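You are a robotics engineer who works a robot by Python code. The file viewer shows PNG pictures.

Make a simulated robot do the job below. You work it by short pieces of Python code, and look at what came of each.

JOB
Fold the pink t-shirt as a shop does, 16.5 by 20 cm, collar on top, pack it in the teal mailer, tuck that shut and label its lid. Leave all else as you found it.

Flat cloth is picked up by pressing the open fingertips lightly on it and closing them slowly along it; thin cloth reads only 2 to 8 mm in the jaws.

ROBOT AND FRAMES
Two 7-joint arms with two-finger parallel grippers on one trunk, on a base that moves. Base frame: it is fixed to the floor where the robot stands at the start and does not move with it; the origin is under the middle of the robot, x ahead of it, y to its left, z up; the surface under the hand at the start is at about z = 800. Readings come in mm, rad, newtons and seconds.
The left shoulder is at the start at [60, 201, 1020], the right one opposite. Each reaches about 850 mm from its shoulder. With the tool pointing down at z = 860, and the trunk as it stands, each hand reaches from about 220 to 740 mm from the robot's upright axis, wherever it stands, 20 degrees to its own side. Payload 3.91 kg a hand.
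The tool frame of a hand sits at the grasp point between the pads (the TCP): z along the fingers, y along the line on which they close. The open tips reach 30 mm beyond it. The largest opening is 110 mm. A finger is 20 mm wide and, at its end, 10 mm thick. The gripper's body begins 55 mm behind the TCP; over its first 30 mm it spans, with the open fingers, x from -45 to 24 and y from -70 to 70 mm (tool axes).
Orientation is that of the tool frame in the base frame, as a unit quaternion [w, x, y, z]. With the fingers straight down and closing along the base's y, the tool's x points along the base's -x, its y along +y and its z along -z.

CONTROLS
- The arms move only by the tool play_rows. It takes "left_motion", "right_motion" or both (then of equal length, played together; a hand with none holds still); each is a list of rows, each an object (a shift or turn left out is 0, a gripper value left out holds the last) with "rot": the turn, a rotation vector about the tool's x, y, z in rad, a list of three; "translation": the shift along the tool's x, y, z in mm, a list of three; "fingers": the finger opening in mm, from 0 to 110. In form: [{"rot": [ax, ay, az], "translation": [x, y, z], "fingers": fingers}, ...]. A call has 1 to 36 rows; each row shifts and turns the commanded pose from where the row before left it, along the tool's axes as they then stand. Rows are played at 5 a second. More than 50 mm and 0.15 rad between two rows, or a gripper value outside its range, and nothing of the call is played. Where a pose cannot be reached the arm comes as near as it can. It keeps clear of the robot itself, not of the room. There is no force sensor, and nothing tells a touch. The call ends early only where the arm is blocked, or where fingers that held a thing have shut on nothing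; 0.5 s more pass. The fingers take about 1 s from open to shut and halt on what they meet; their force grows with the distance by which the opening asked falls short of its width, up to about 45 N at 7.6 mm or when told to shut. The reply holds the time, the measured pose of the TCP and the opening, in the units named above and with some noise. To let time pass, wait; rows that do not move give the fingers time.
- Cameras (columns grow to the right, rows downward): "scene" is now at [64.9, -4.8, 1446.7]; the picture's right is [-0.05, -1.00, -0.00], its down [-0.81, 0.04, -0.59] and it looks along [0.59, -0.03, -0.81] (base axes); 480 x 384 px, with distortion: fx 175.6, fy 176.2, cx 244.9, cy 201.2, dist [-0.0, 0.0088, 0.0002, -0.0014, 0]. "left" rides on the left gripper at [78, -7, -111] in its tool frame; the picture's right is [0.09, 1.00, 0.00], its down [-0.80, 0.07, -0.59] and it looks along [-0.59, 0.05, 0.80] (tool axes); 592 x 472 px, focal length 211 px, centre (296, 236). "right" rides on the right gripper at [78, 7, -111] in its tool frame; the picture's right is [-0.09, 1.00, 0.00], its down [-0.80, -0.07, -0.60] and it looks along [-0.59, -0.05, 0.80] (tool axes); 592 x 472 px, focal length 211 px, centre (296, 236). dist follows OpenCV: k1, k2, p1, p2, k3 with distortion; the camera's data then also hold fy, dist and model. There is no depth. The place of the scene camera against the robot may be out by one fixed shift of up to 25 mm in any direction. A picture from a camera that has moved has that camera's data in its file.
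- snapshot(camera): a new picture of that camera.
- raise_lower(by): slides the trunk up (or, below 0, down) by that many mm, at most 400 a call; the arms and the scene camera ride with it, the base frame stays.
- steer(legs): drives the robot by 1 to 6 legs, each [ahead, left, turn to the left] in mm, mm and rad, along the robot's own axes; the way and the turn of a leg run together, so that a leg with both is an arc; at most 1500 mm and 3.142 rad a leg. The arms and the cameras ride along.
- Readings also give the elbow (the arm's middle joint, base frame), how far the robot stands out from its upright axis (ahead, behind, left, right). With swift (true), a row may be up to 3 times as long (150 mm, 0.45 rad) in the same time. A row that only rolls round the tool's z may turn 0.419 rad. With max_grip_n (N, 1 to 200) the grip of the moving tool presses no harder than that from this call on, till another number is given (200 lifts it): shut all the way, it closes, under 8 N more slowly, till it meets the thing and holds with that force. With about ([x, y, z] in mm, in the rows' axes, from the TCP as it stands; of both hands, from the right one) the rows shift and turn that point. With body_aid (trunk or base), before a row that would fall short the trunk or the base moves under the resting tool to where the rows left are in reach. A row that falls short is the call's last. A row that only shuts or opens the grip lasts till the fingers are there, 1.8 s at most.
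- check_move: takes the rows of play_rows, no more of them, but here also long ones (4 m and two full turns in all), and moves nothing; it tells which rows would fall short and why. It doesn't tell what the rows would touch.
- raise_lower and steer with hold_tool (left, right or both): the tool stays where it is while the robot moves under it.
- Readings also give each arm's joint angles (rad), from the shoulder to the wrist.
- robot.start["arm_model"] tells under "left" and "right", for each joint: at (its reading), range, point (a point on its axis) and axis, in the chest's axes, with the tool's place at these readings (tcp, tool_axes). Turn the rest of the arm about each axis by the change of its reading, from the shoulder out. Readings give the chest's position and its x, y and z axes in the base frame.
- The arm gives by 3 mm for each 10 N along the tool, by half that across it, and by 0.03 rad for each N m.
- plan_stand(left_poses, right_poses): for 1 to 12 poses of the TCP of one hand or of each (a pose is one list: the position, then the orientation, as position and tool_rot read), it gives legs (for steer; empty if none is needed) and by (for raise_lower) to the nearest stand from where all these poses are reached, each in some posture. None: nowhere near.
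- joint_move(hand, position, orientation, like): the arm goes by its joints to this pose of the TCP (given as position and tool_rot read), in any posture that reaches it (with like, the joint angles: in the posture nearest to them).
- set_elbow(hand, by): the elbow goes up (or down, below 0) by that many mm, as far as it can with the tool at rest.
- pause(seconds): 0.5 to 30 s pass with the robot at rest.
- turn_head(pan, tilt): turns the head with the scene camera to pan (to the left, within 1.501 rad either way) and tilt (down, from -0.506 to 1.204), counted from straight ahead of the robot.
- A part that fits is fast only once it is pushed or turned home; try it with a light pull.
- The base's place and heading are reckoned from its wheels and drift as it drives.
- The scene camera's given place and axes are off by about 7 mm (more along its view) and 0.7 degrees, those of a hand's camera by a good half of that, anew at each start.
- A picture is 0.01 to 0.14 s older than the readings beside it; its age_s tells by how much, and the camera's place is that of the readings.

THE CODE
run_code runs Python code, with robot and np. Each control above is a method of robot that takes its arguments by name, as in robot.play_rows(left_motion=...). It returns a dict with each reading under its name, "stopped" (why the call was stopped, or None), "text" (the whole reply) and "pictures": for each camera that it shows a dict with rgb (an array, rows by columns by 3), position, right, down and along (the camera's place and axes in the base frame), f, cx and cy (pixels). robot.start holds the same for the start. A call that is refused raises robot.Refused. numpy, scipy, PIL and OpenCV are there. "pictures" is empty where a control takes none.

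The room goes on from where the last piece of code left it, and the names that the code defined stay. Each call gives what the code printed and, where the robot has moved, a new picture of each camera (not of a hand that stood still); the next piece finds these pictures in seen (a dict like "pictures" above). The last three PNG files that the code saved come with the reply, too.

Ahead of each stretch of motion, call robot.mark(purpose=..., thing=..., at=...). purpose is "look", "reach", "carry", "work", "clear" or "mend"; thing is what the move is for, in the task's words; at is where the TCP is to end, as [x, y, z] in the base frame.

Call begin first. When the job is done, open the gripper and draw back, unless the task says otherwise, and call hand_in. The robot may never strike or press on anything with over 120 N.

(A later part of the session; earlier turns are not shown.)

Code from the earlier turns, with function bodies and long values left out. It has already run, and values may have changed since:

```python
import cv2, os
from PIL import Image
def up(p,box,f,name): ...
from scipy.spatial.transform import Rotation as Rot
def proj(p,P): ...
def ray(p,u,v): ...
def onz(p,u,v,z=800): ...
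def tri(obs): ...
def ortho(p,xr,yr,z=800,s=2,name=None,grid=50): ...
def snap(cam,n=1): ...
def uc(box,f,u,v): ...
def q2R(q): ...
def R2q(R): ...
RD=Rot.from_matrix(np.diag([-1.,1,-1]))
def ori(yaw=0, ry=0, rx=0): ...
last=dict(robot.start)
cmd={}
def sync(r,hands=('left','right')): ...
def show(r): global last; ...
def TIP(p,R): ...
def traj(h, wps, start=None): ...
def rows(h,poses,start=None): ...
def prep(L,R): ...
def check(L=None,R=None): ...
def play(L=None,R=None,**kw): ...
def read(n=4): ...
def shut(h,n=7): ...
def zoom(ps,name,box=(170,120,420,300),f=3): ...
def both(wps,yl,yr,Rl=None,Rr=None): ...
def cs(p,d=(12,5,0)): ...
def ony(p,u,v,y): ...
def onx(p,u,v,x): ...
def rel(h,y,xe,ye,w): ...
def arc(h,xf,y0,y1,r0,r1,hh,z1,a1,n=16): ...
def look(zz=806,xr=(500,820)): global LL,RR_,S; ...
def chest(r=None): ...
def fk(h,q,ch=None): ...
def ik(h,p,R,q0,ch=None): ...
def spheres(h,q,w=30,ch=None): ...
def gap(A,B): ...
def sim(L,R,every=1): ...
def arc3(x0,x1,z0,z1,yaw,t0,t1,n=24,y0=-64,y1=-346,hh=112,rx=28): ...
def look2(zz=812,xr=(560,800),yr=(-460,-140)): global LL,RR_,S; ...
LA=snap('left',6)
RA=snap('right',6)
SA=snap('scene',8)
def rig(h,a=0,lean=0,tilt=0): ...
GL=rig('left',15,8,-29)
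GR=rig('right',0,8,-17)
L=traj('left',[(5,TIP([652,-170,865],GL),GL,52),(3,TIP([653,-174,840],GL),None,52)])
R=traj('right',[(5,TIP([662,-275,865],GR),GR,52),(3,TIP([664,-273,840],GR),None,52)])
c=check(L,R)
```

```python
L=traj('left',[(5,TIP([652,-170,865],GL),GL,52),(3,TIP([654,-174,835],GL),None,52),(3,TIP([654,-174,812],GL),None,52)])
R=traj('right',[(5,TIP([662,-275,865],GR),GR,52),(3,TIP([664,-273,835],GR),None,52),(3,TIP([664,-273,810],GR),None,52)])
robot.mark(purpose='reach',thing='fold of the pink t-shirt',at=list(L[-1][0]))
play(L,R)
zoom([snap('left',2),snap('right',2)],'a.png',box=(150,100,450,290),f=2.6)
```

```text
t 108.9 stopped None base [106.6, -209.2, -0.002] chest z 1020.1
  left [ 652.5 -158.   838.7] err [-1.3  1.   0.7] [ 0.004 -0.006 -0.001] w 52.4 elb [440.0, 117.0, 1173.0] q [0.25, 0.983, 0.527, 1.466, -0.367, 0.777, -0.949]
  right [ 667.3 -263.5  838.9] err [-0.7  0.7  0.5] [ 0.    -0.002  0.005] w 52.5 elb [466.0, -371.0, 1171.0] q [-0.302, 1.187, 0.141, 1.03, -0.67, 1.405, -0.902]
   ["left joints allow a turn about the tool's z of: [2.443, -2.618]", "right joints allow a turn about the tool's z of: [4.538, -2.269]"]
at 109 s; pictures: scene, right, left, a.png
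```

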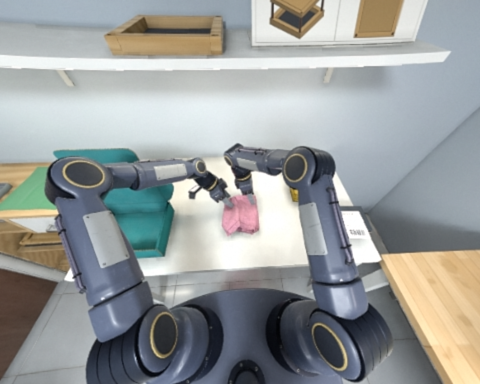

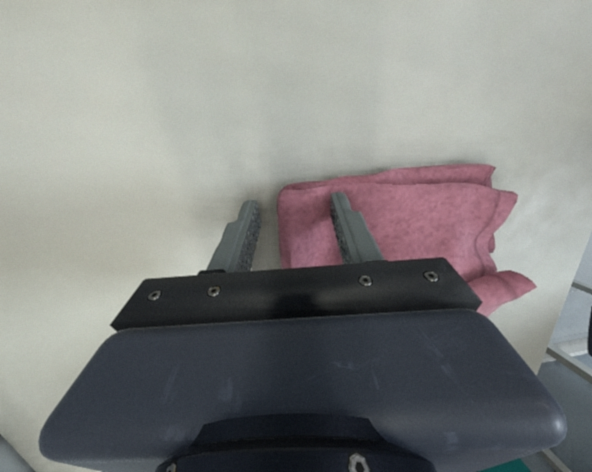

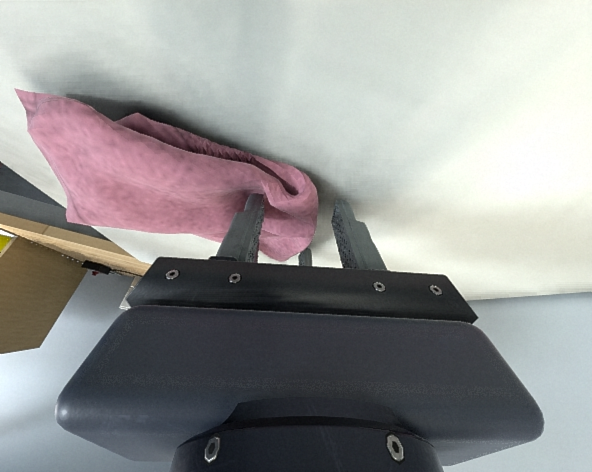

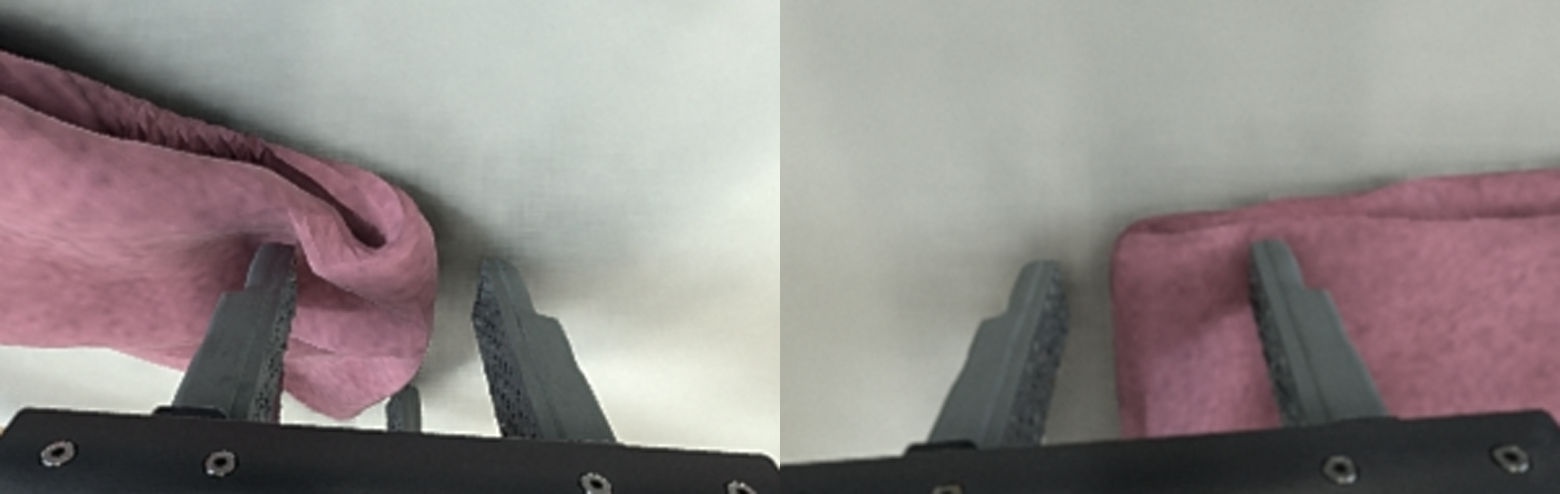

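```python
play(traj('left',[(2,TIP([654,-174,808.5],GL),None,None)]),traj('right',[(2,TIP([664,-272,807],GR),None,None)]))
robot.mark(purpose='work',thing='fold of the pink t-shirt',at=list(cmd['left'][0]))
play(traj('left',[(7,TIP([654,-174,810.5],GL),None,0)]),traj('right',[(7,TIP([664,-272,809],GR),None,0)]))
zoom([snap('left',2),snap('right',2)],'a.png',box=(150,100,450,290),f=2.6)
```

```text
t 109.7 stopped None base [106.6, -209.2, -0.002] chest z 1020.1
  left [ 652.9 -158.2  836.8] err [-0.9  0.8  2.3] [ 0.006 -0.005 -0.003] w 52.4 elb [441.0, 115.9, 1171.0] q [0.25, 0.988, 0.525, 1.463, -0.367, 0.777, -0.951]
  right [ 667.1 -262.9  836.4] err [-0.9  0.3  1. ] [-0.002 -0.003  0.003] w 52.5 elb [467.0, -371.0, 1170.0] q [-0.302, 1.192, 0.14, 1.028, -0.67, 1.401, -0.901]
   ["left joints allow a turn about the tool's z of: [2.443, -2.618]", "right joints allow a turn about the tool's z of: [4.538, -2.269]"]
t 122.4 stopped None base [106.6, -209.2, -0.002] chest z 1020.1
  left [ 653.1 -157.8  838.7] err [-0.7  1.2  2.2] [ 0.006 -0.005 -0.003] w 7.7 elb [440.0, 117.0, 1172.0] q [0.25, 0.986, 0.529, 1.459, -0.363, 0.782, -0.953]
  right [ 667.4 -262.7  839. ] err [-0.6  0.5  1.6] [ 0.001 -0.001  0.005] w 8.7 elb [466.0, -370.0, 1171.0] q [-0.305, 1.189, 0.14, 1.026, -0.67, 1.407, -0.902]
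   ["left joints allow a turn about the tool's z of: [2.443, -2.618]", "right joints allow a turn about the tool's z of: [4.538, -2.269]"]
at 123 s; pictures: scene, right, left, a.png
```

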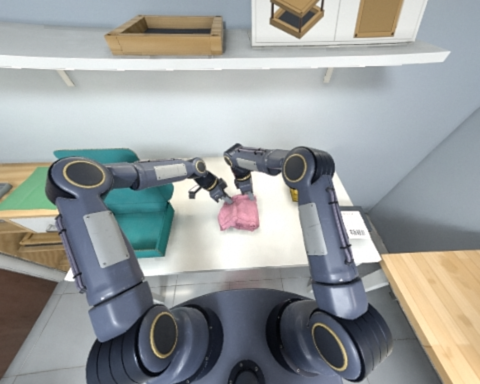

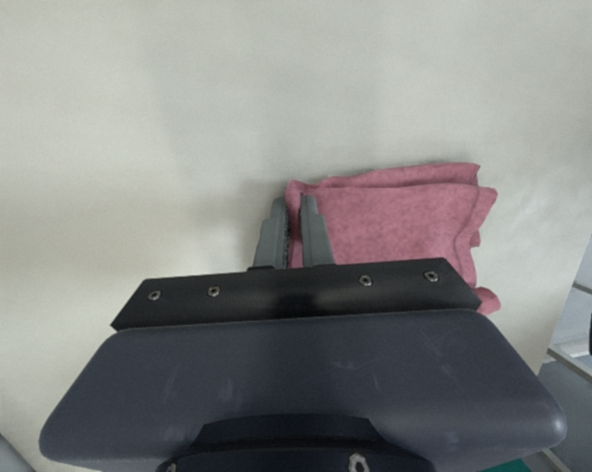

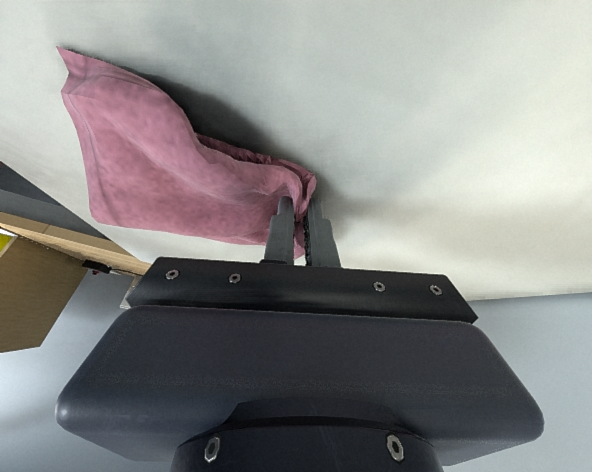

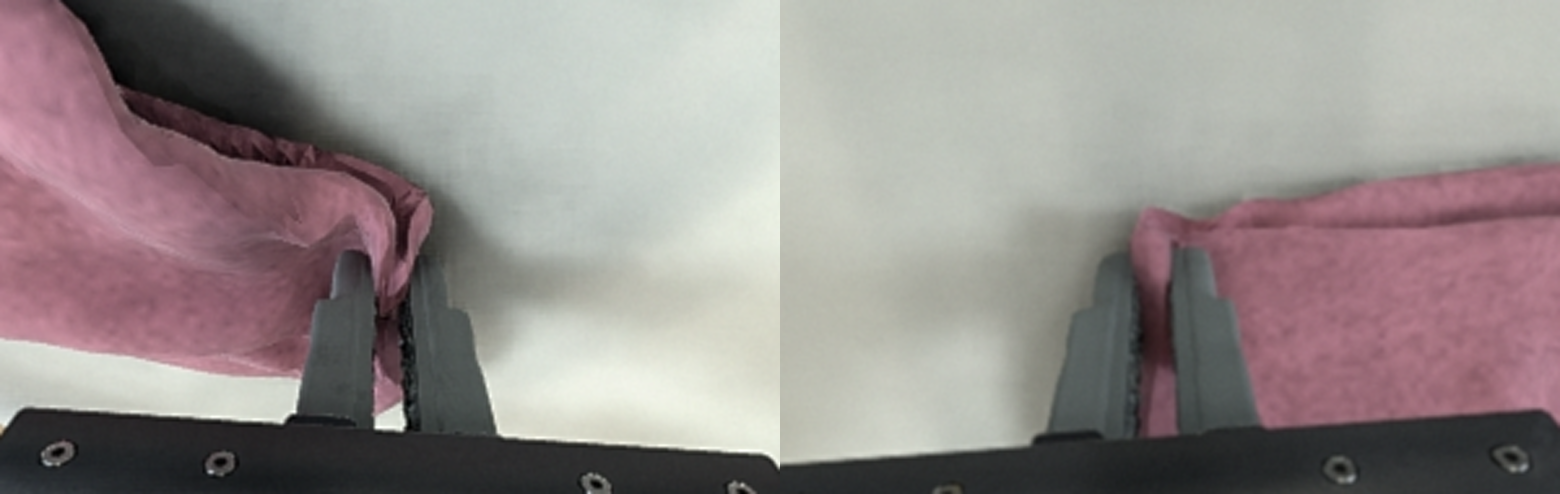

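```python
def rigpose(c,a,lean,sp,tl=-29,tr=-17,al=0):
    d=Rot.from_euler('z',a,degrees=True).apply([0,sp/2,0]); c=np.array(c,float)
    A=rig('left',a+al,lean,tl);B=rig('right',a,lean,tr)
    return (TIP(c+d,A),A),(TIP(c-d,B),B)
def rigtraj(wp,f=None):
    L=[];R=[]
    for w in wp:
        n=w[0]; l,r=rigpose(*w[1:]); L.append((n,l[0],l[1],f));R.append((n,r[0],r[1],f))
    return traj('left',L),traj('right',R)
L,R=rigtraj([(2,[659,-223,826],3,7,100,-29,-17,10),(4,[640,-223,905],2,4,103,-29,-17,3),(4,[595,-223,975],2,0,105,-29,-17,0),(3,[570,-223,1000],2,0,105,-29,-17,0)])
sim(L,R,4);c=check(L,R)
robot.mark(purpose='work',thing='pink t-shirt',at=list(L[-1][0]))
play(L,R)
S=snap('scene',6); up(S,(195,150,290,255),10,'a.png')
zoom([snap('left',2),snap('right',2)],'b.png',box=(180,60,420,290),f=3)
```

```text
0 (27, 'body', 'body') err 0.0 0.0 elb [ 442.  115. 1172.] [ 466. -371. 1174.] q5-7 [-0.4  0.8 -1. ] [-0.7  1.4 -0.9]
4 (31, 'body', 'wrist') err 0.0 0.0 elb [ 418.  120. 1205.] [ 437. -385. 1223.] q5-7 [-0.4  0.9 -1. ] [-0.7  1.4 -0.9]
8 (33, 'body', 'wrist') err 0.0 0.0 elb [ 367.  129. 1254.] [ 388. -406. 1277.] q5-7 [-0.3  1.  -1. ] [-0.7  1.5 -0.8]
12 (33, 'body', 'wrist') err 0.001 0.0 elb [ 328.  133. 1280.] [ 355. -420. 1302.] q5-7 [-0.2  1.  -1. ] [-0.6  1.5 -0.8]
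left 13 rows; max step 23.4 0.037
right 13 rows; max step 23.3 0.028
every row is in reach
t 125.6 stopped None base [106.6, -209.2, -0.002] chest z 1020.1
  left [ 567.  -155.  1026.8] err [-0.7  1.   0.6] [ 0.002 -0.006 -0.004] w 4.4 elb [324.0, 132.0, 1282.1] q [0.288, 0.504, 0.749, 1.663, -0.225, 1.026, -1.044]
  right [ 571.1 -266.5 1029.9] err [-0.4  0.2  1.2] [-0.    -0.001  0.005] w 8.2 elb [352.0, -420.0, 1303.0] q [-0.466, 0.658, 0.192, 1.408, -0.627, 1.525, -0.789]
   ["left joints allow a turn about the tool's z of: [2.618, -2.618]", "right joints allow a turn about the tool's z of: [5.061, -2.443]"]
at 127 s; pictures: scene, right, left, a.png, b.png
```

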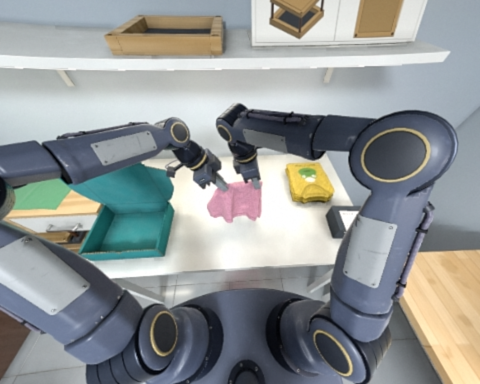

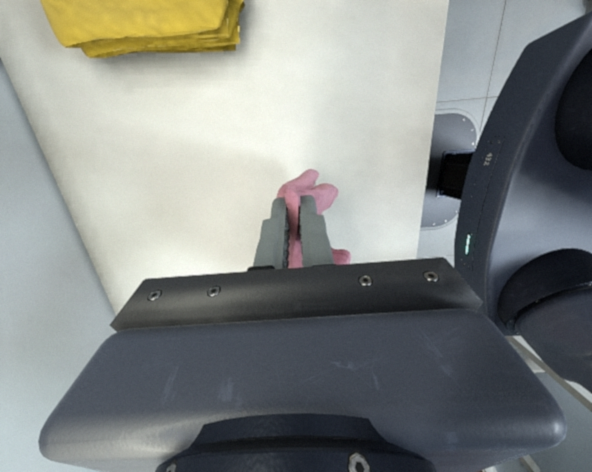

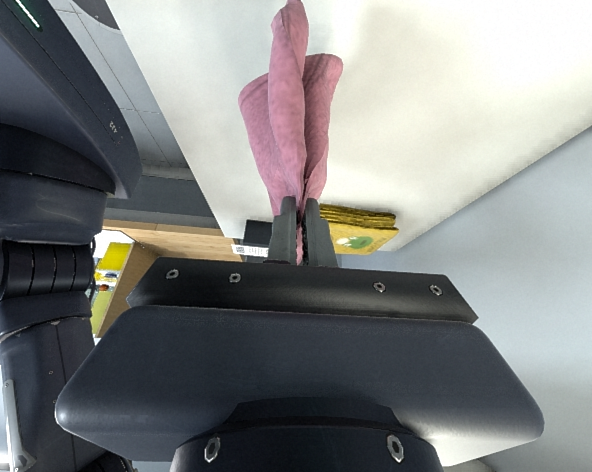

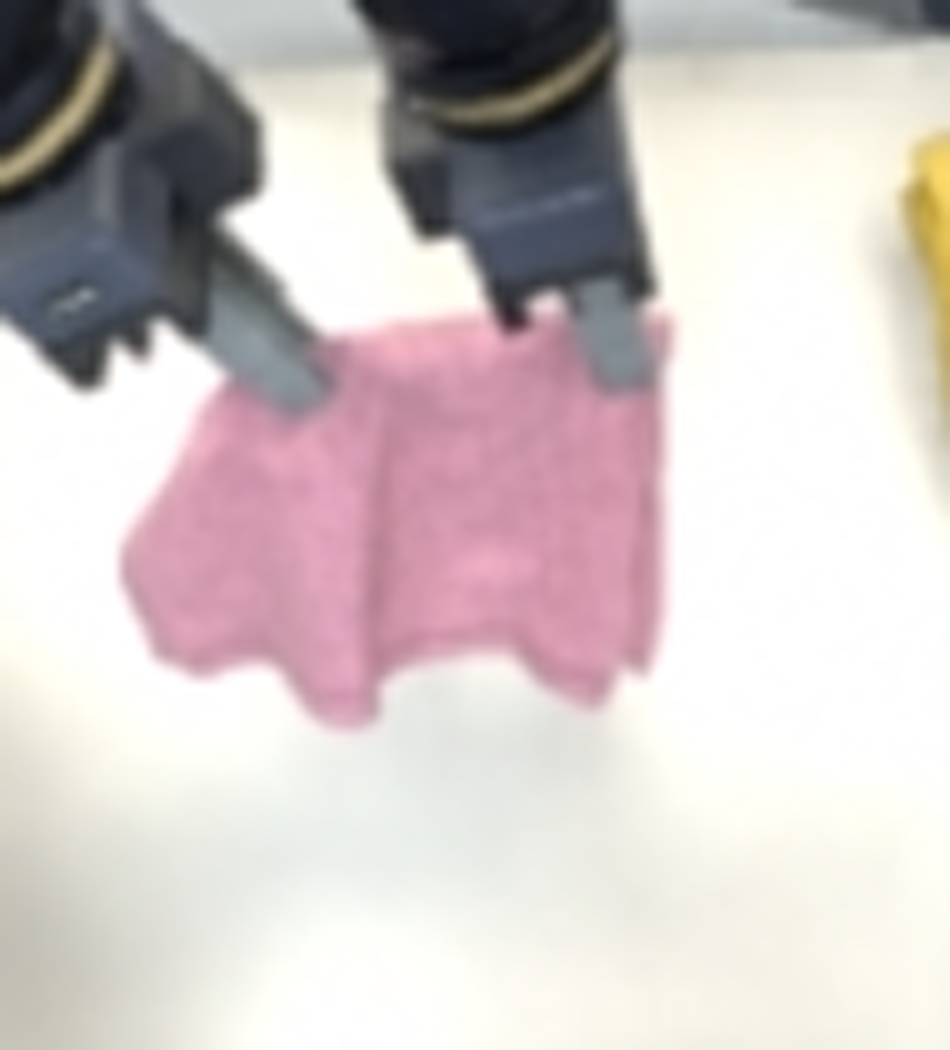

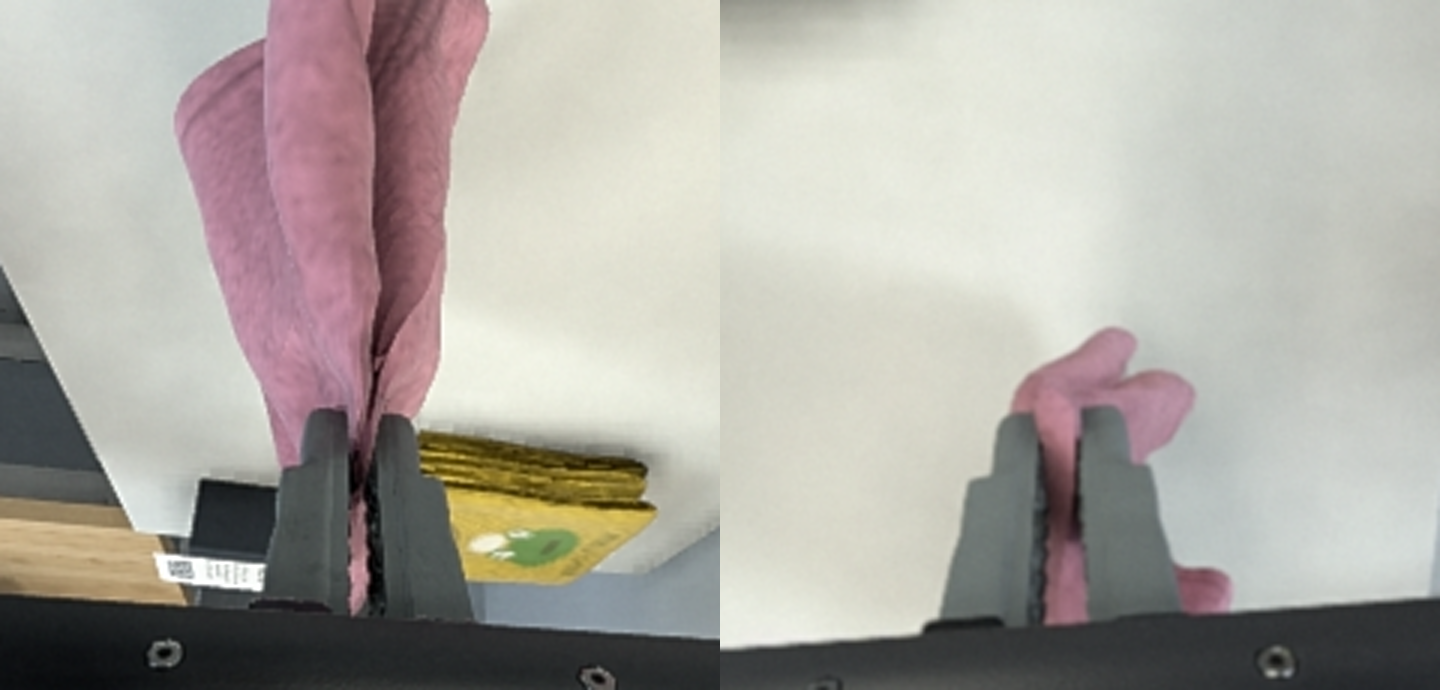

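```python
def orthox(p,x,yr,zr,s=3,name=None,grid=20):
    zs=np.arange(zr[1],zr[0],-1/s); ys=np.arange(yr[1],yr[0],-1/s)
    Z,Y=np.meshgrid(zs,ys,indexing='ij')
    uv=proj(p,np.stack([np.full_like(Z,x),Y,Z],-1)).astype(np.float32)
    im=cv2.remap(p['rgb'],uv[...,0],uv[...,1],cv2.INTER_CUBIC).copy(); ov=im.copy()
    for z in range(int(np.ceil(zr[0]/grid))*grid,int(zr[1])+1,grid):
        r=int((zr[1]-z)*s); cv2.line(ov,(0,r),(im.shape[1],r),(0,0,255),1)
        for I in(im,ov): cv2.putText(I,str(z),(2,r-2),0,.45,(255,0,0),1)
    for y in range(int(np.ceil(yr[0]/grid))*grid,int(yr[1])+1,grid):
        c=int((yr[1]-y)*s); cv2.line(ov,(c,0),(c,im.shape[0]),(0,0,255),1)
        for I in(im,ov): cv2.putText(I,str(y),(c+2,12),0,.45,(255,0,0),1)
    im=cv2.addWeighted(im,.7,ov,.3,0)
    if name: Image.fromarray(im).save(name)
    return im
SB=snap('scene',10);LB=snap('left',5)
orthox(cs(SB),560,(-340,-60),(770,1060),name='a.png',s=3.4)
up(LB,(220,0,360,230),5,'b.png')
```

```text
at 127 s; pictures: a.png, b.png
```

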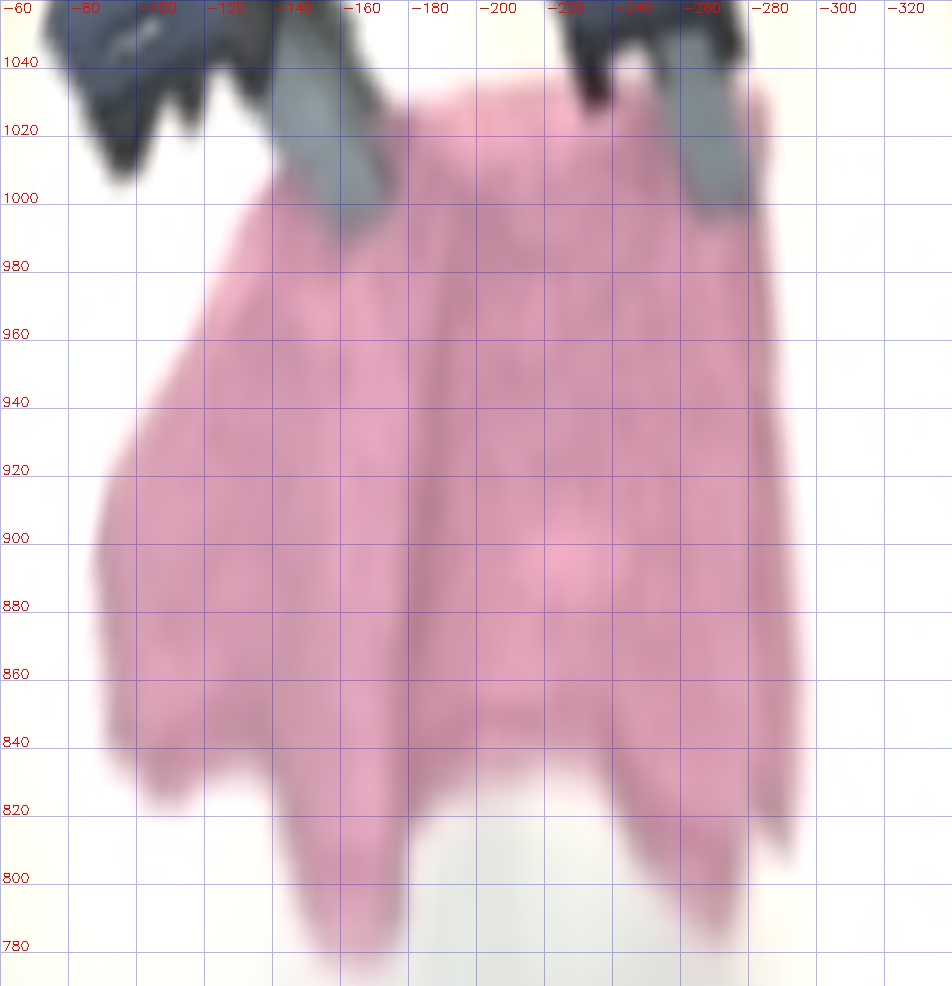

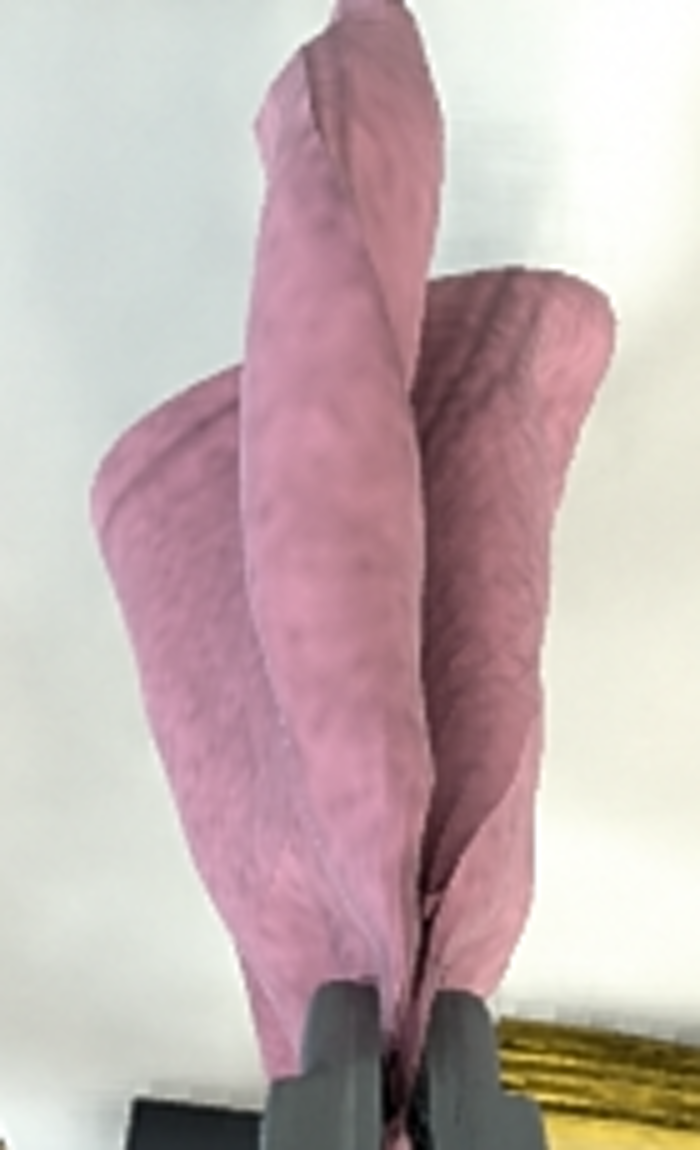

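```python
L,R=rigtraj([(6,[565,-300,1003],45,3,105),(6,[556,-435,1000],90,8,105),(3,[556,-412,968],90,14,105),(4,[556,-345,900],90,20,105),(4,[556,-280,843],90,24,105),(3,[556,-250,824],90,26,105)])
sim(L,R,3);c=check(L,R)
```

```text
0 (32, 'body', 'wrist') err 0.0 0.0 elb [ 314.  126. 1292.] [ 353. -426. 1303.] q5-7 [-0.2  0.9 -0.9] [-0.7  1.5 -0.9]
3 (32, 'body', 'wrist') err 0.0 0.0 elb [ 290.   94. 1317.] [ 344. -453. 1306.] q5-7 [-0.3  0.7 -0.3] [-0.7  1.4 -1.3]
6 (31, 'body', 'wrist') err 0.0 0.0 elb [ 291.   36. 1331.] [ 323. -487. 1312.] q5-7 [-0.6  0.7  0.5] [-0.8  1.3 -1.7]
9 (8, 'fore', 'fore') err 0.0 0.0 elb [ 299.  -79. 1324.] [ 288. -523. 1317.] q5-7 [-0.8  0.8  1.2] [-0.8  1.1 -2.3]
12 (-9, 'fore', 'fore') err 0.0 0.0 elb [ 290. -125. 1314.] [ 280. -532. 1317.] q5-7 [-0.8  0.9  1.5] [-0.8  1.1 -2.5]
15 (14, 'fore', 'fore') err 0.0 0.0 elb [ 288. -104. 1323.] [ 319. -511. 1307.] q5-7 [-0.9  0.6  1.7] [-1.   1.1 -2.3]
18 (33, 'body', 'wrist') err 0.0 0.0 elb [ 274. -104. 1328.] [ 372. -467. 1284.] q5-7 [-1.1  0.3  2. ] [-1.1  1.1 -2.1]
21 (33, 'body', 'wrist') err 0.0 0.0 elb [ 197. -216. 1288.] [ 412. -415. 1254.] q5-7 [-1.1 -0.4  2.1] [-1.2  1.1 -1.9]
24 (32, 'body', 'wrist') err 0.0 0.001 elb [ 212. -248. 1259.] [ 429. -375. 1231.] q5-7 [-0.9 -0.6  1.9] [-1.2  1.2 -1.8]
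25 (33, 'body', 'wrist') err 0.0 0.001 elb [ 219. -251. 1253.] [ 432. -366. 1225.] q5-7 [-0.9 -0.7  1.9] [-1.2  1.2 -1.8]
left 26 rows; max step 40.9 0.132
right 26 rows; max step 26.9 0.132
every row is in reach
at 127 s; pictures: scene
```

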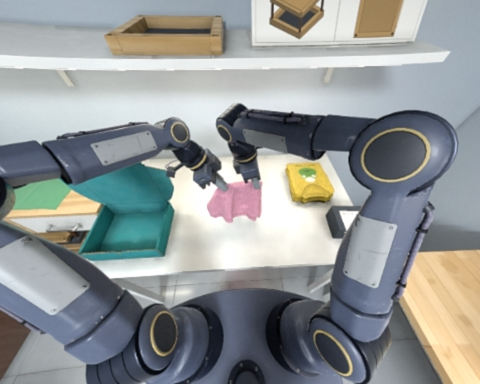

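```python
L,R=rigtraj([(4,[470,-223,1003],1,3,105),(4,[372,-223,995],0,8,105),(2,[388,-223,968],0,12,105),(4,[452,-223,902],0,20,105),(4,[520,-223,845],0,25,105),(3,[552,-223,823],0,28,105)])
sim(L,R,4);c=check(L,R)
if 'every row' in c['text']:
    robot.mark(purpose='mend',thing='pink t-shirt',at=list(L[-1][0]))
    play(L,R)
    S=snap('scene',6); ortho(cs(S),(330,700),(-400,-30),s=2.6,name='a.png',z=815)
    LL=snap('left',3);RR_=snap('right',3); zoom([LL,RR_],'b.png',box=(0,0,592,300),f=1.4)
```

```text
0 (33, 'body', 'wrist') err 0.0 0.0 elb [ 310.  134. 1290.] [ 341. -425. 1310.] q5-7 [-0.2  1.  -1. ] [-0.6  1.5 -0.8]
4 (33, 'body', 'wrist') err 0.0 0.0 elb [ 230.  129. 1321.] [ 292. -449. 1333.] q5-7 [ 0.   1.  -1.1] [-0.5  1.5 -0.6]
8 (33, 'body', 'wrist') err 0.0 0.0 elb [ 199.  119. 1330.] [ 279. -454. 1337.] q5-7 [ 0.2  1.  -1.2] [-0.4  1.5 -0.5]
12 (33, 'body', 'wrist') err 0.0 0.0 elb [ 325.  149. 1272.] [ 355. -422. 1301.] q5-7 [-0.1  0.9 -1. ] [-0.4  1.4 -0.7]
16 (33, 'body', 'wrist') err 0.0 0.0 elb [ 406.  140. 1205.] [ 424. -396. 1240.] q5-7 [-0.2  1.  -1. ] [-0.5  1.5 -0.8]
20 (33, 'body', 'wrist') err 0.0 0.0 elb [ 445.  123. 1158.] [ 459. -380. 1188.] q5-7 [-0.2  1.2 -1.1] [-0.5  1.6 -0.9]
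left 21 rows; max step 31.0 0.035
right 21 rows; max step 31.6 0.035
every row is in reach
t 131.5 stopped None base [106.6, -209.2, -0.002] chest z 1020.1
  left [ 563.1 -155.2  846.7] err [-1.2  0.8  0.5] [-0.003 -0.003  0.004] w 4.4 elb [442.0, 123.0, 1163.0] q [0.281, 1.007, 0.565, 1.487, -0.241, 1.155, -1.079]
  right [ 565.1 -265.8  849.8] err [-0.4  0.9  1.5] [-0.001 -0.     0.002] w 8.2 elb [458.0, -385.0, 1189.0] q [-0.291, 1.117, 0.171, 1.234, -0.487, 1.573, -0.929]
   ["left joints allow a turn about the tool's z of: [2.443, -2.618]", "right joints allow a turn about the tool's z of: [4.887, -2.269]"]
at 132 s; pictures: scene, right, left, a.png, b.png
```

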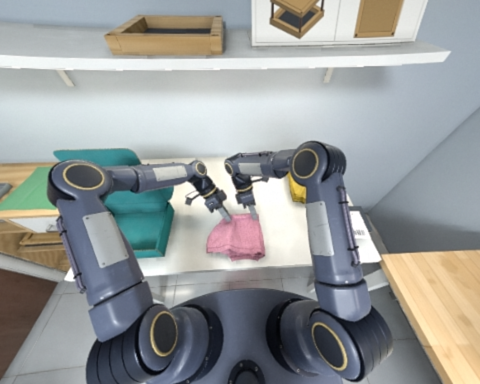

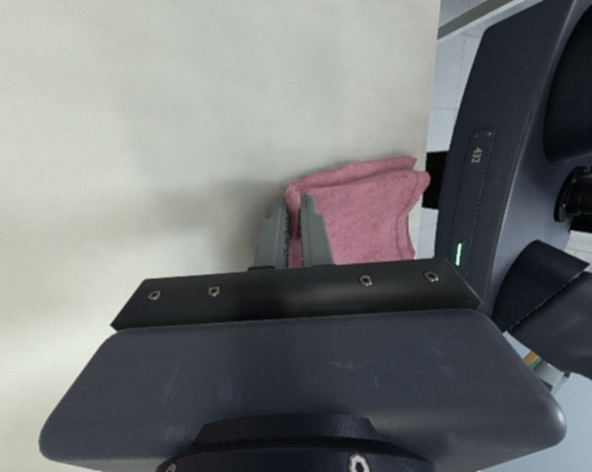

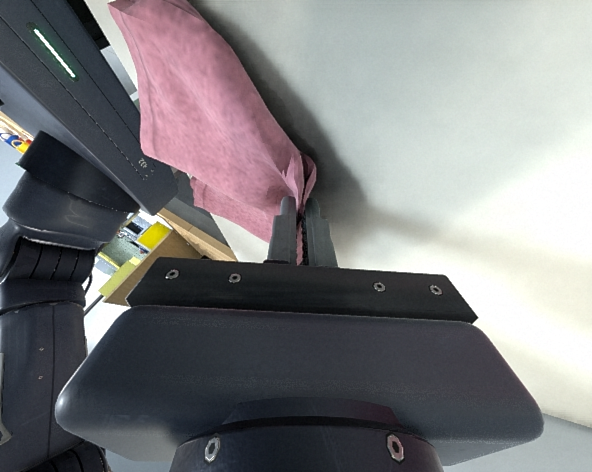

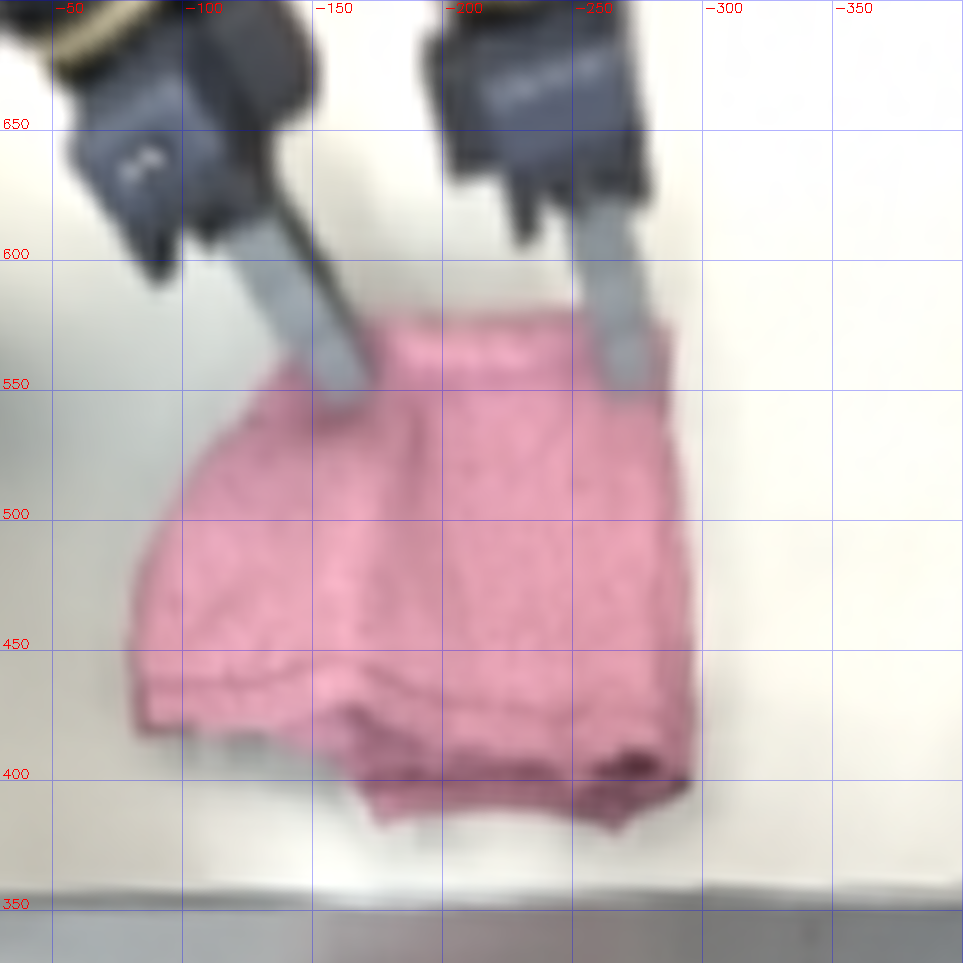

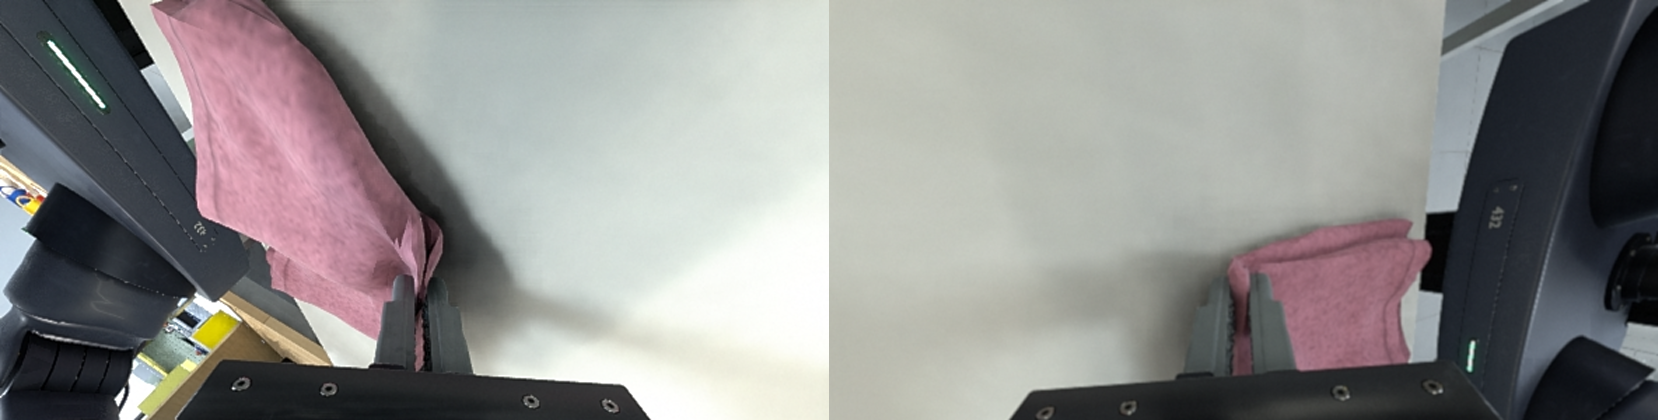

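```python
A1=rig('left',0,20,-24);B1=rig('right',0,20,-12);A2=rig('left',0,0,-3);B2=rig('right',0,0,3)
L=traj('left',[(2,TIP([553,-170,827],cmd['left'][1]),None,24),(3,TIP([566,-166,860],A1),A1,28),(5,TIP([505,-135,895],rig('left',0,8,-12)),rig('left',0,8,-12),40),(5,TIP([445,-112,875],A2),A2,40)])
R=traj('right',[(2,TIP([553,-275,827],cmd['right'][1]),None,24),(3,TIP([566,-275,860],B1),B1,28),(5,TIP([495,-268,895],rig('right',0,8,-4)),rig('right',0,8,-4),40),(5,TIP([425,-262,875],B2),B2,40)])
sim(L,R,4)
robot.mark(purpose='mend',thing='hem of the pink t-shirt',at=list(L[-1][0]))
play(L,R)
SC=snap('scene',8); ortho(cs(SC),(330,700),(-400,-30),s=2.6,name='a.png',z=815)
LC=snap('left',4);RC=snap('right',4)
a=ortho(LC,(350,600),(-310,-60),s=3,z=810,grid=20);b=ortho(RC,(350,600),(-310,-60),s=3,z=810,grid=20)
Image.fromarray(np.hstack([a,b])).save('b.png')
```

```text
0 (33, 'body', 'wrist') err 0.0 0.0 elb [ 445.  122. 1160.] [ 461. -384. 1187.] q5-7 [-0.2  1.2 -1.1] [-0.5  1.6 -0.9]
4 (40, 'body', 'wrist') err 0.001 0.001 elb [ 427.  112. 1199.] [ 438. -407. 1224.] q5-7 [-0.3  1.2 -1. ] [-0.5  1.5 -0.9]
8 (55, 'body', 'body') err 0.0 0.0 elb [ 366.  111. 1266.] [ 376. -445. 1286.] q5-7 [-0.4  1.  -0.9] [-0.5  1.2 -0.8]
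12 (67, 'body', 'body') err 0.0 0.0 elb [ 318.  103. 1300.] [ 325. -467. 1315.] q5-7 [-0.5  0.9 -0.8] [-0.5  0.9 -0.6]
14 (71, 'body', 'body') err 0.0 0.0 elb [ 306.   96. 1309.] [ 310. -471. 1322.] q5-7 [-0.6  0.8 -0.6] [-0.5  0.8 -0.6]
t 135.1 stopped None base [106.6, -209.2, -0.002] chest z 1020.1
  left [ 443.9 -109.8  905.1] err [-1.1  0.6  0.1] [-0.    -0.004 -0.007] w 40.6 elb [302.0, 95.0, 1311.0] q [0.014, 0.41, 0.468, 2.178, -0.63, 0.827, -0.646]
  right [ 424.8 -262.6  906.7] err [-0.2  1.   1.7] [0.    0.001 0.001] w 41.0 elb [307.0, -471.0, 1323.0] q [-0.353, 0.456, 0.26, 2.161, -0.524, 0.784, -0.552]
   ["left joints allow a turn about the tool's z of: [2.793, -5.236]", "right joints allow a turn about the tool's z of: [5.061, -2.967]"]
at 135 s; pictures: scene, right, left, a.png, b.png
```

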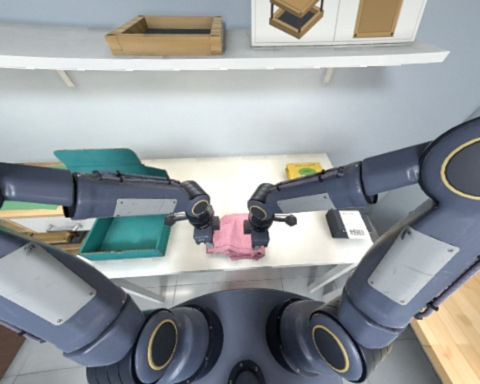

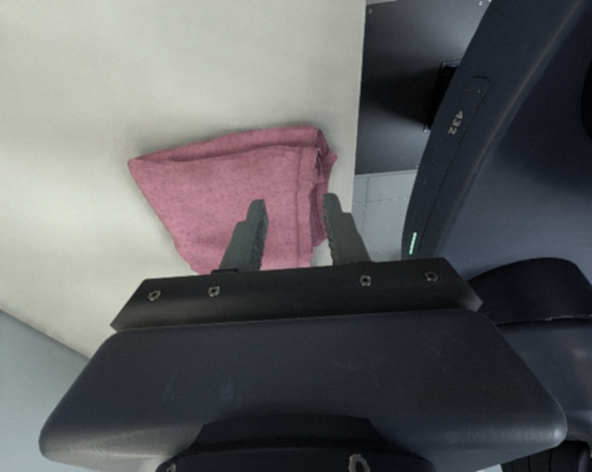

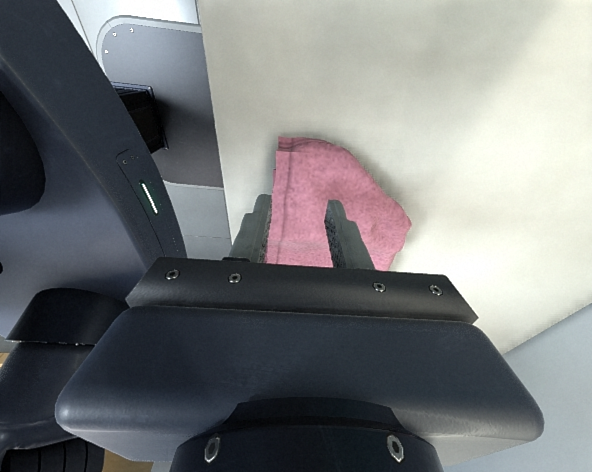

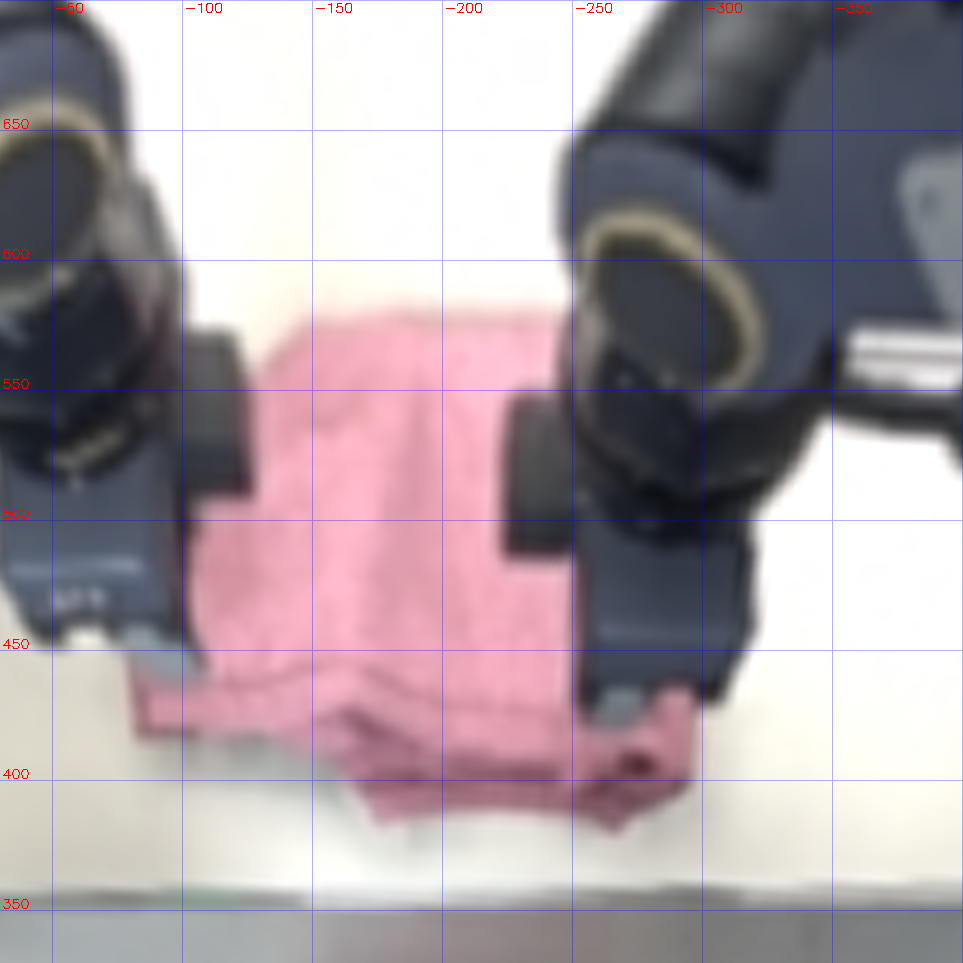

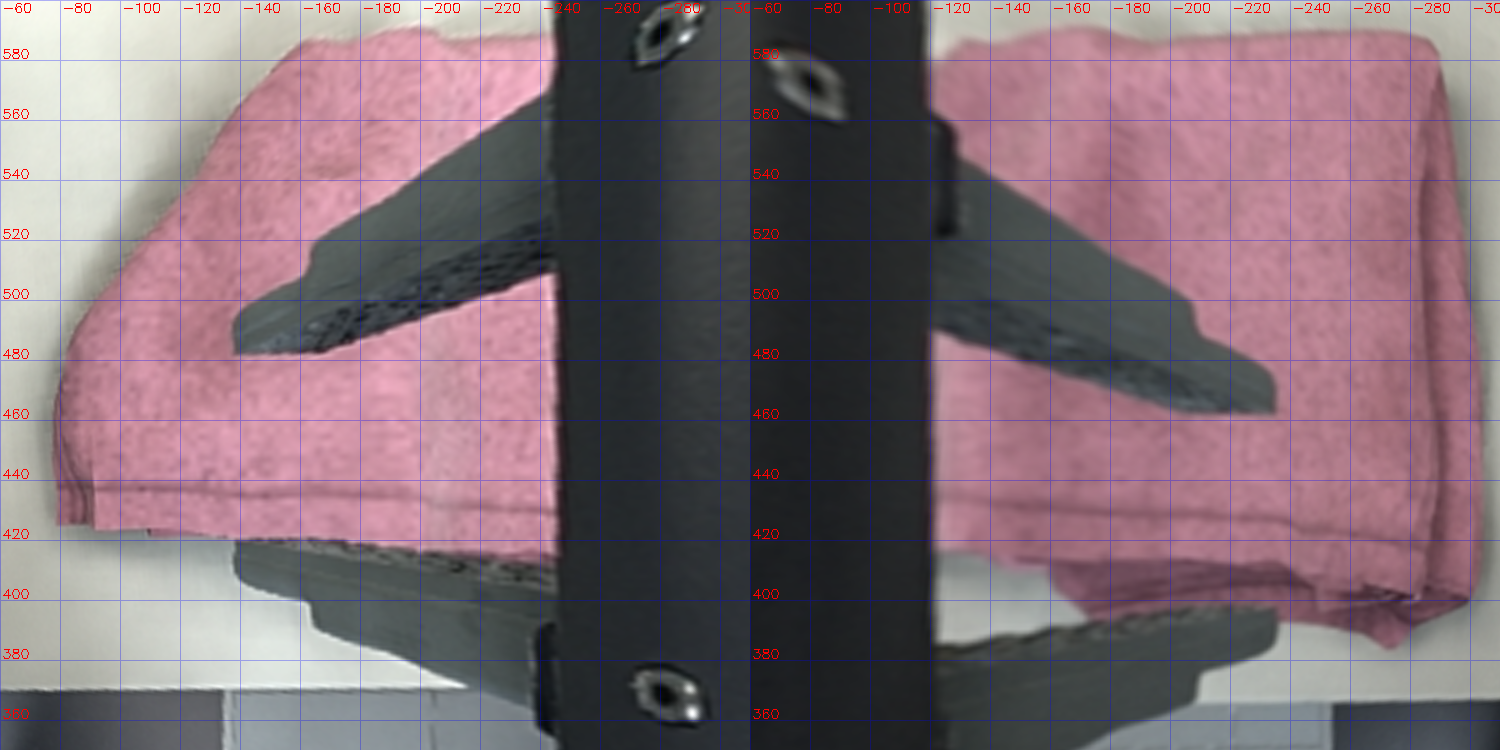

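```python
A2=rig('left',0,0,0);B2=rig('right',0,0,0)
L=traj('left',[(3,TIP([449,-110,820],A2),A2,40),(3,TIP([449,-110,801],A2),A2,40)])
R=traj('right',[(3,TIP([419,-256,832],B2),B2,42),(3,TIP([419,-256,812],B2),B2,42)])
play(L,R)
zoom([snap('left',2),snap('right',2)],'a.png',box=(150,100,450,290),f=2.6)
```

```text
t 137.1 stopped None base [106.6, -209.2, -0.002] chest z 1019.9
  left [ 448.4 -110.   833.2] err [-0.6  0.   2.2] [-0.003 -0.    -0.003] w 39.6 elb [366.0, 69.0, 1281.0] q [-0.061, 0.63, 0.325, 2.197, -0.909, 0.681, -0.415]
  right [ 418.4 -255.1  843.9] err [-0.6  0.9  1.9] [-0.003  0.     0.003] w 41.0 elb [352.0, -425.0, 1303.0] q [-0.449, 0.651, 0.145, 2.19, -0.691, 0.621, -0.367]
   ["left joints allow a turn about the tool's z of: [2.793, -5.236]", "right joints allow a turn about the tool's z of: [5.061, -2.967]"]
at 137 s; pictures: scene, right, left, a.png
```

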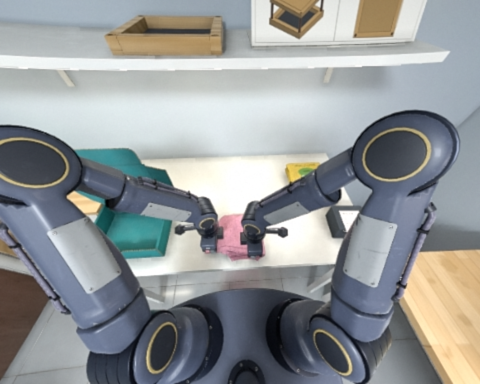

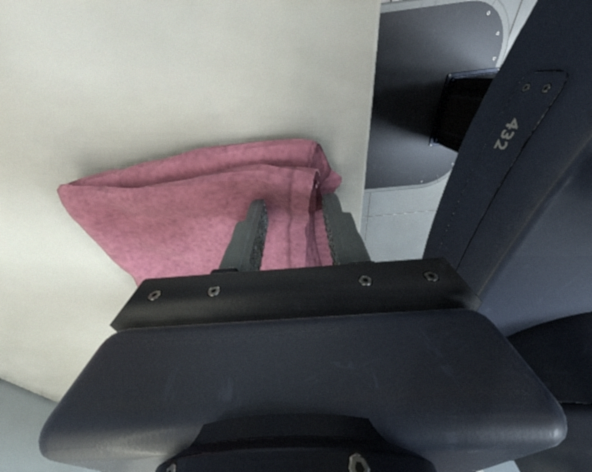

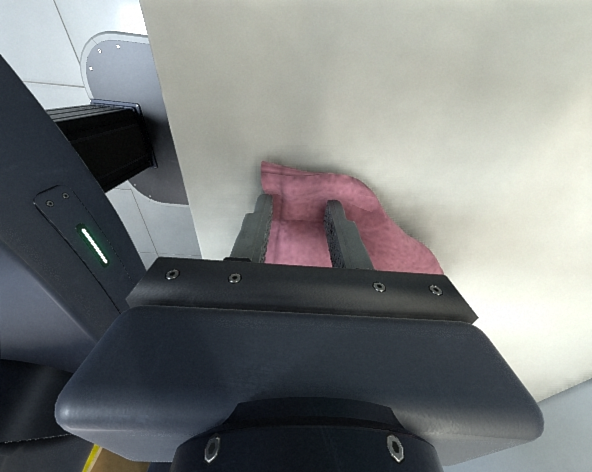

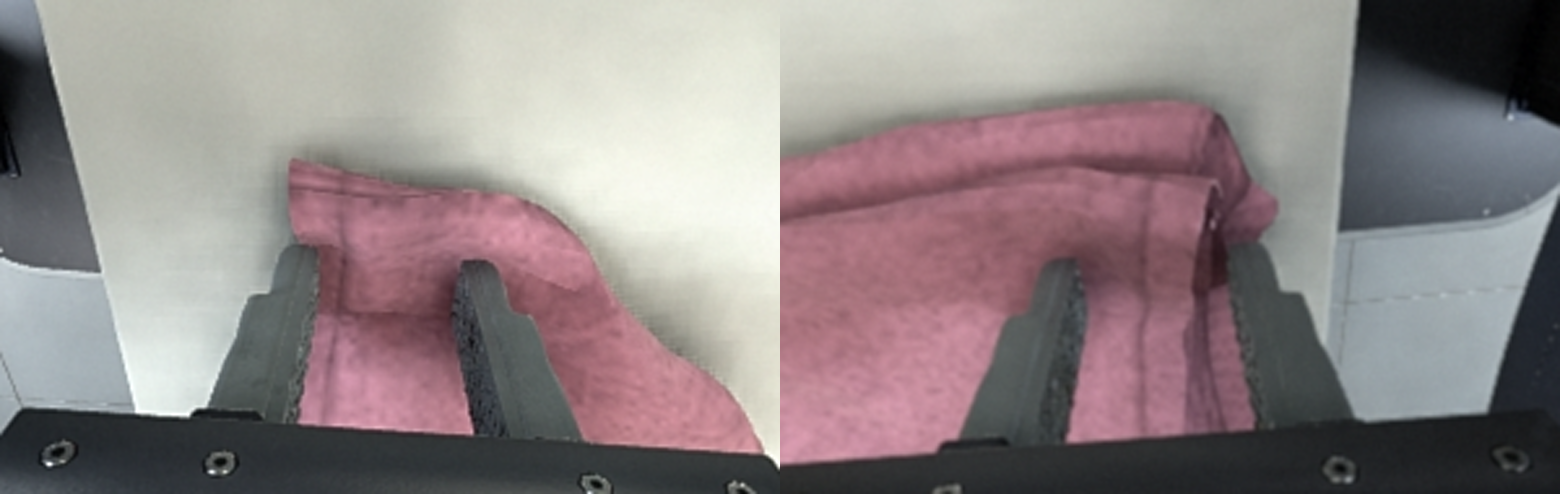

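```python
robot.mark(purpose='mend',thing='hem of the pink t-shirt',at=[500,-110,940])
play(shut('left',6),traj('right',[(6,TIP([419,-256,813],B2),None,0)]))
def arcx(x0,x1,y0,y1,z0,z1,h,hh,l0,l1,n=22,t0=0,t1=0):
    out=[]
    for i in range(1,n+1):
        u=i/n; u=0.5*u+0.5*(3*u*u-2*u**3); th=np.pi*u
        R_=rig(h,0,l0+(l1-l0)*max(0,(u-.35)/.65),t0+(t1-t0)*u)
        out.append([TIP([(x0+x1)/2+(x0-x1)/2*np.cos(th),y0+(y1-y0)*u,z0+hh*np.sin(th)+(z1-z0)*u],R_),R_,0.])
    return out
L=arcx(449,716,-110,-104,802,816,'left',110,0,14);R=arcx(419,728,-256,-258,813,816,'right',120,0,14)
c=check(L,R)
play(L[:6],R[:6])
S=snap('scene',6); up(S,(190,190,290,275),11,'a.png')
```

```text
t 139.9 stopped None base [106.6, -209.2, -0.002] chest z 1019.8
  left [ 448.6 -110.1  833.3] err [-0.4 -0.1  2.3] [ 0.     0.    -0.006] w 3.6 elb [366.0, 69.0, 1281.0] q [-0.061, 0.63, 0.325, 2.196, -0.904, 0.684, -0.417]
  right [ 419.  -254.7  845. ] err [0.  1.3 2. ] [0.001 0.001 0.001] w 2.7 elb [351.0, -424.0, 1304.0] q [-0.45, 0.648, 0.145, 2.189, -0.691, 0.627, -0.365]
   ["left joints allow a turn about the tool's z of: [2.793, -5.236]", "right joints allow a turn about the tool's z of: [5.061, -2.967]"]
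left 22 rows; max step 24.4 0.021
right 22 rows; max step 28.1 0.021
every row is in reach
t 142.3 stopped None base [106.6, -209.2, -0.002] chest z 1019.8
  left [ 480.4 -108.   907.7] err [-1.3  0.6  0.4] [ 0.001  0.001 -0.006] w 3.4 elb [326.0, 89.0, 1300.0] q [-0.003, 0.489, 0.452, 2.046, -0.677, 0.929, -0.651]
  right [ 456.5 -255.7  924.2] err [-0.4  0.8  1.8] [0.    0.003 0.001] w 2.7 elb [317.0, -462.0, 1319.0] q [-0.374, 0.497, 0.253, 2.018, -0.522, 0.92, -0.583]
   ["left joints allow a turn about the tool's z of: [2.793, -5.236]", "right joints allow a turn about the tool's z of: [5.061, -2.967]"]
at 142 s; pictures: scene, right, left, a.png
```

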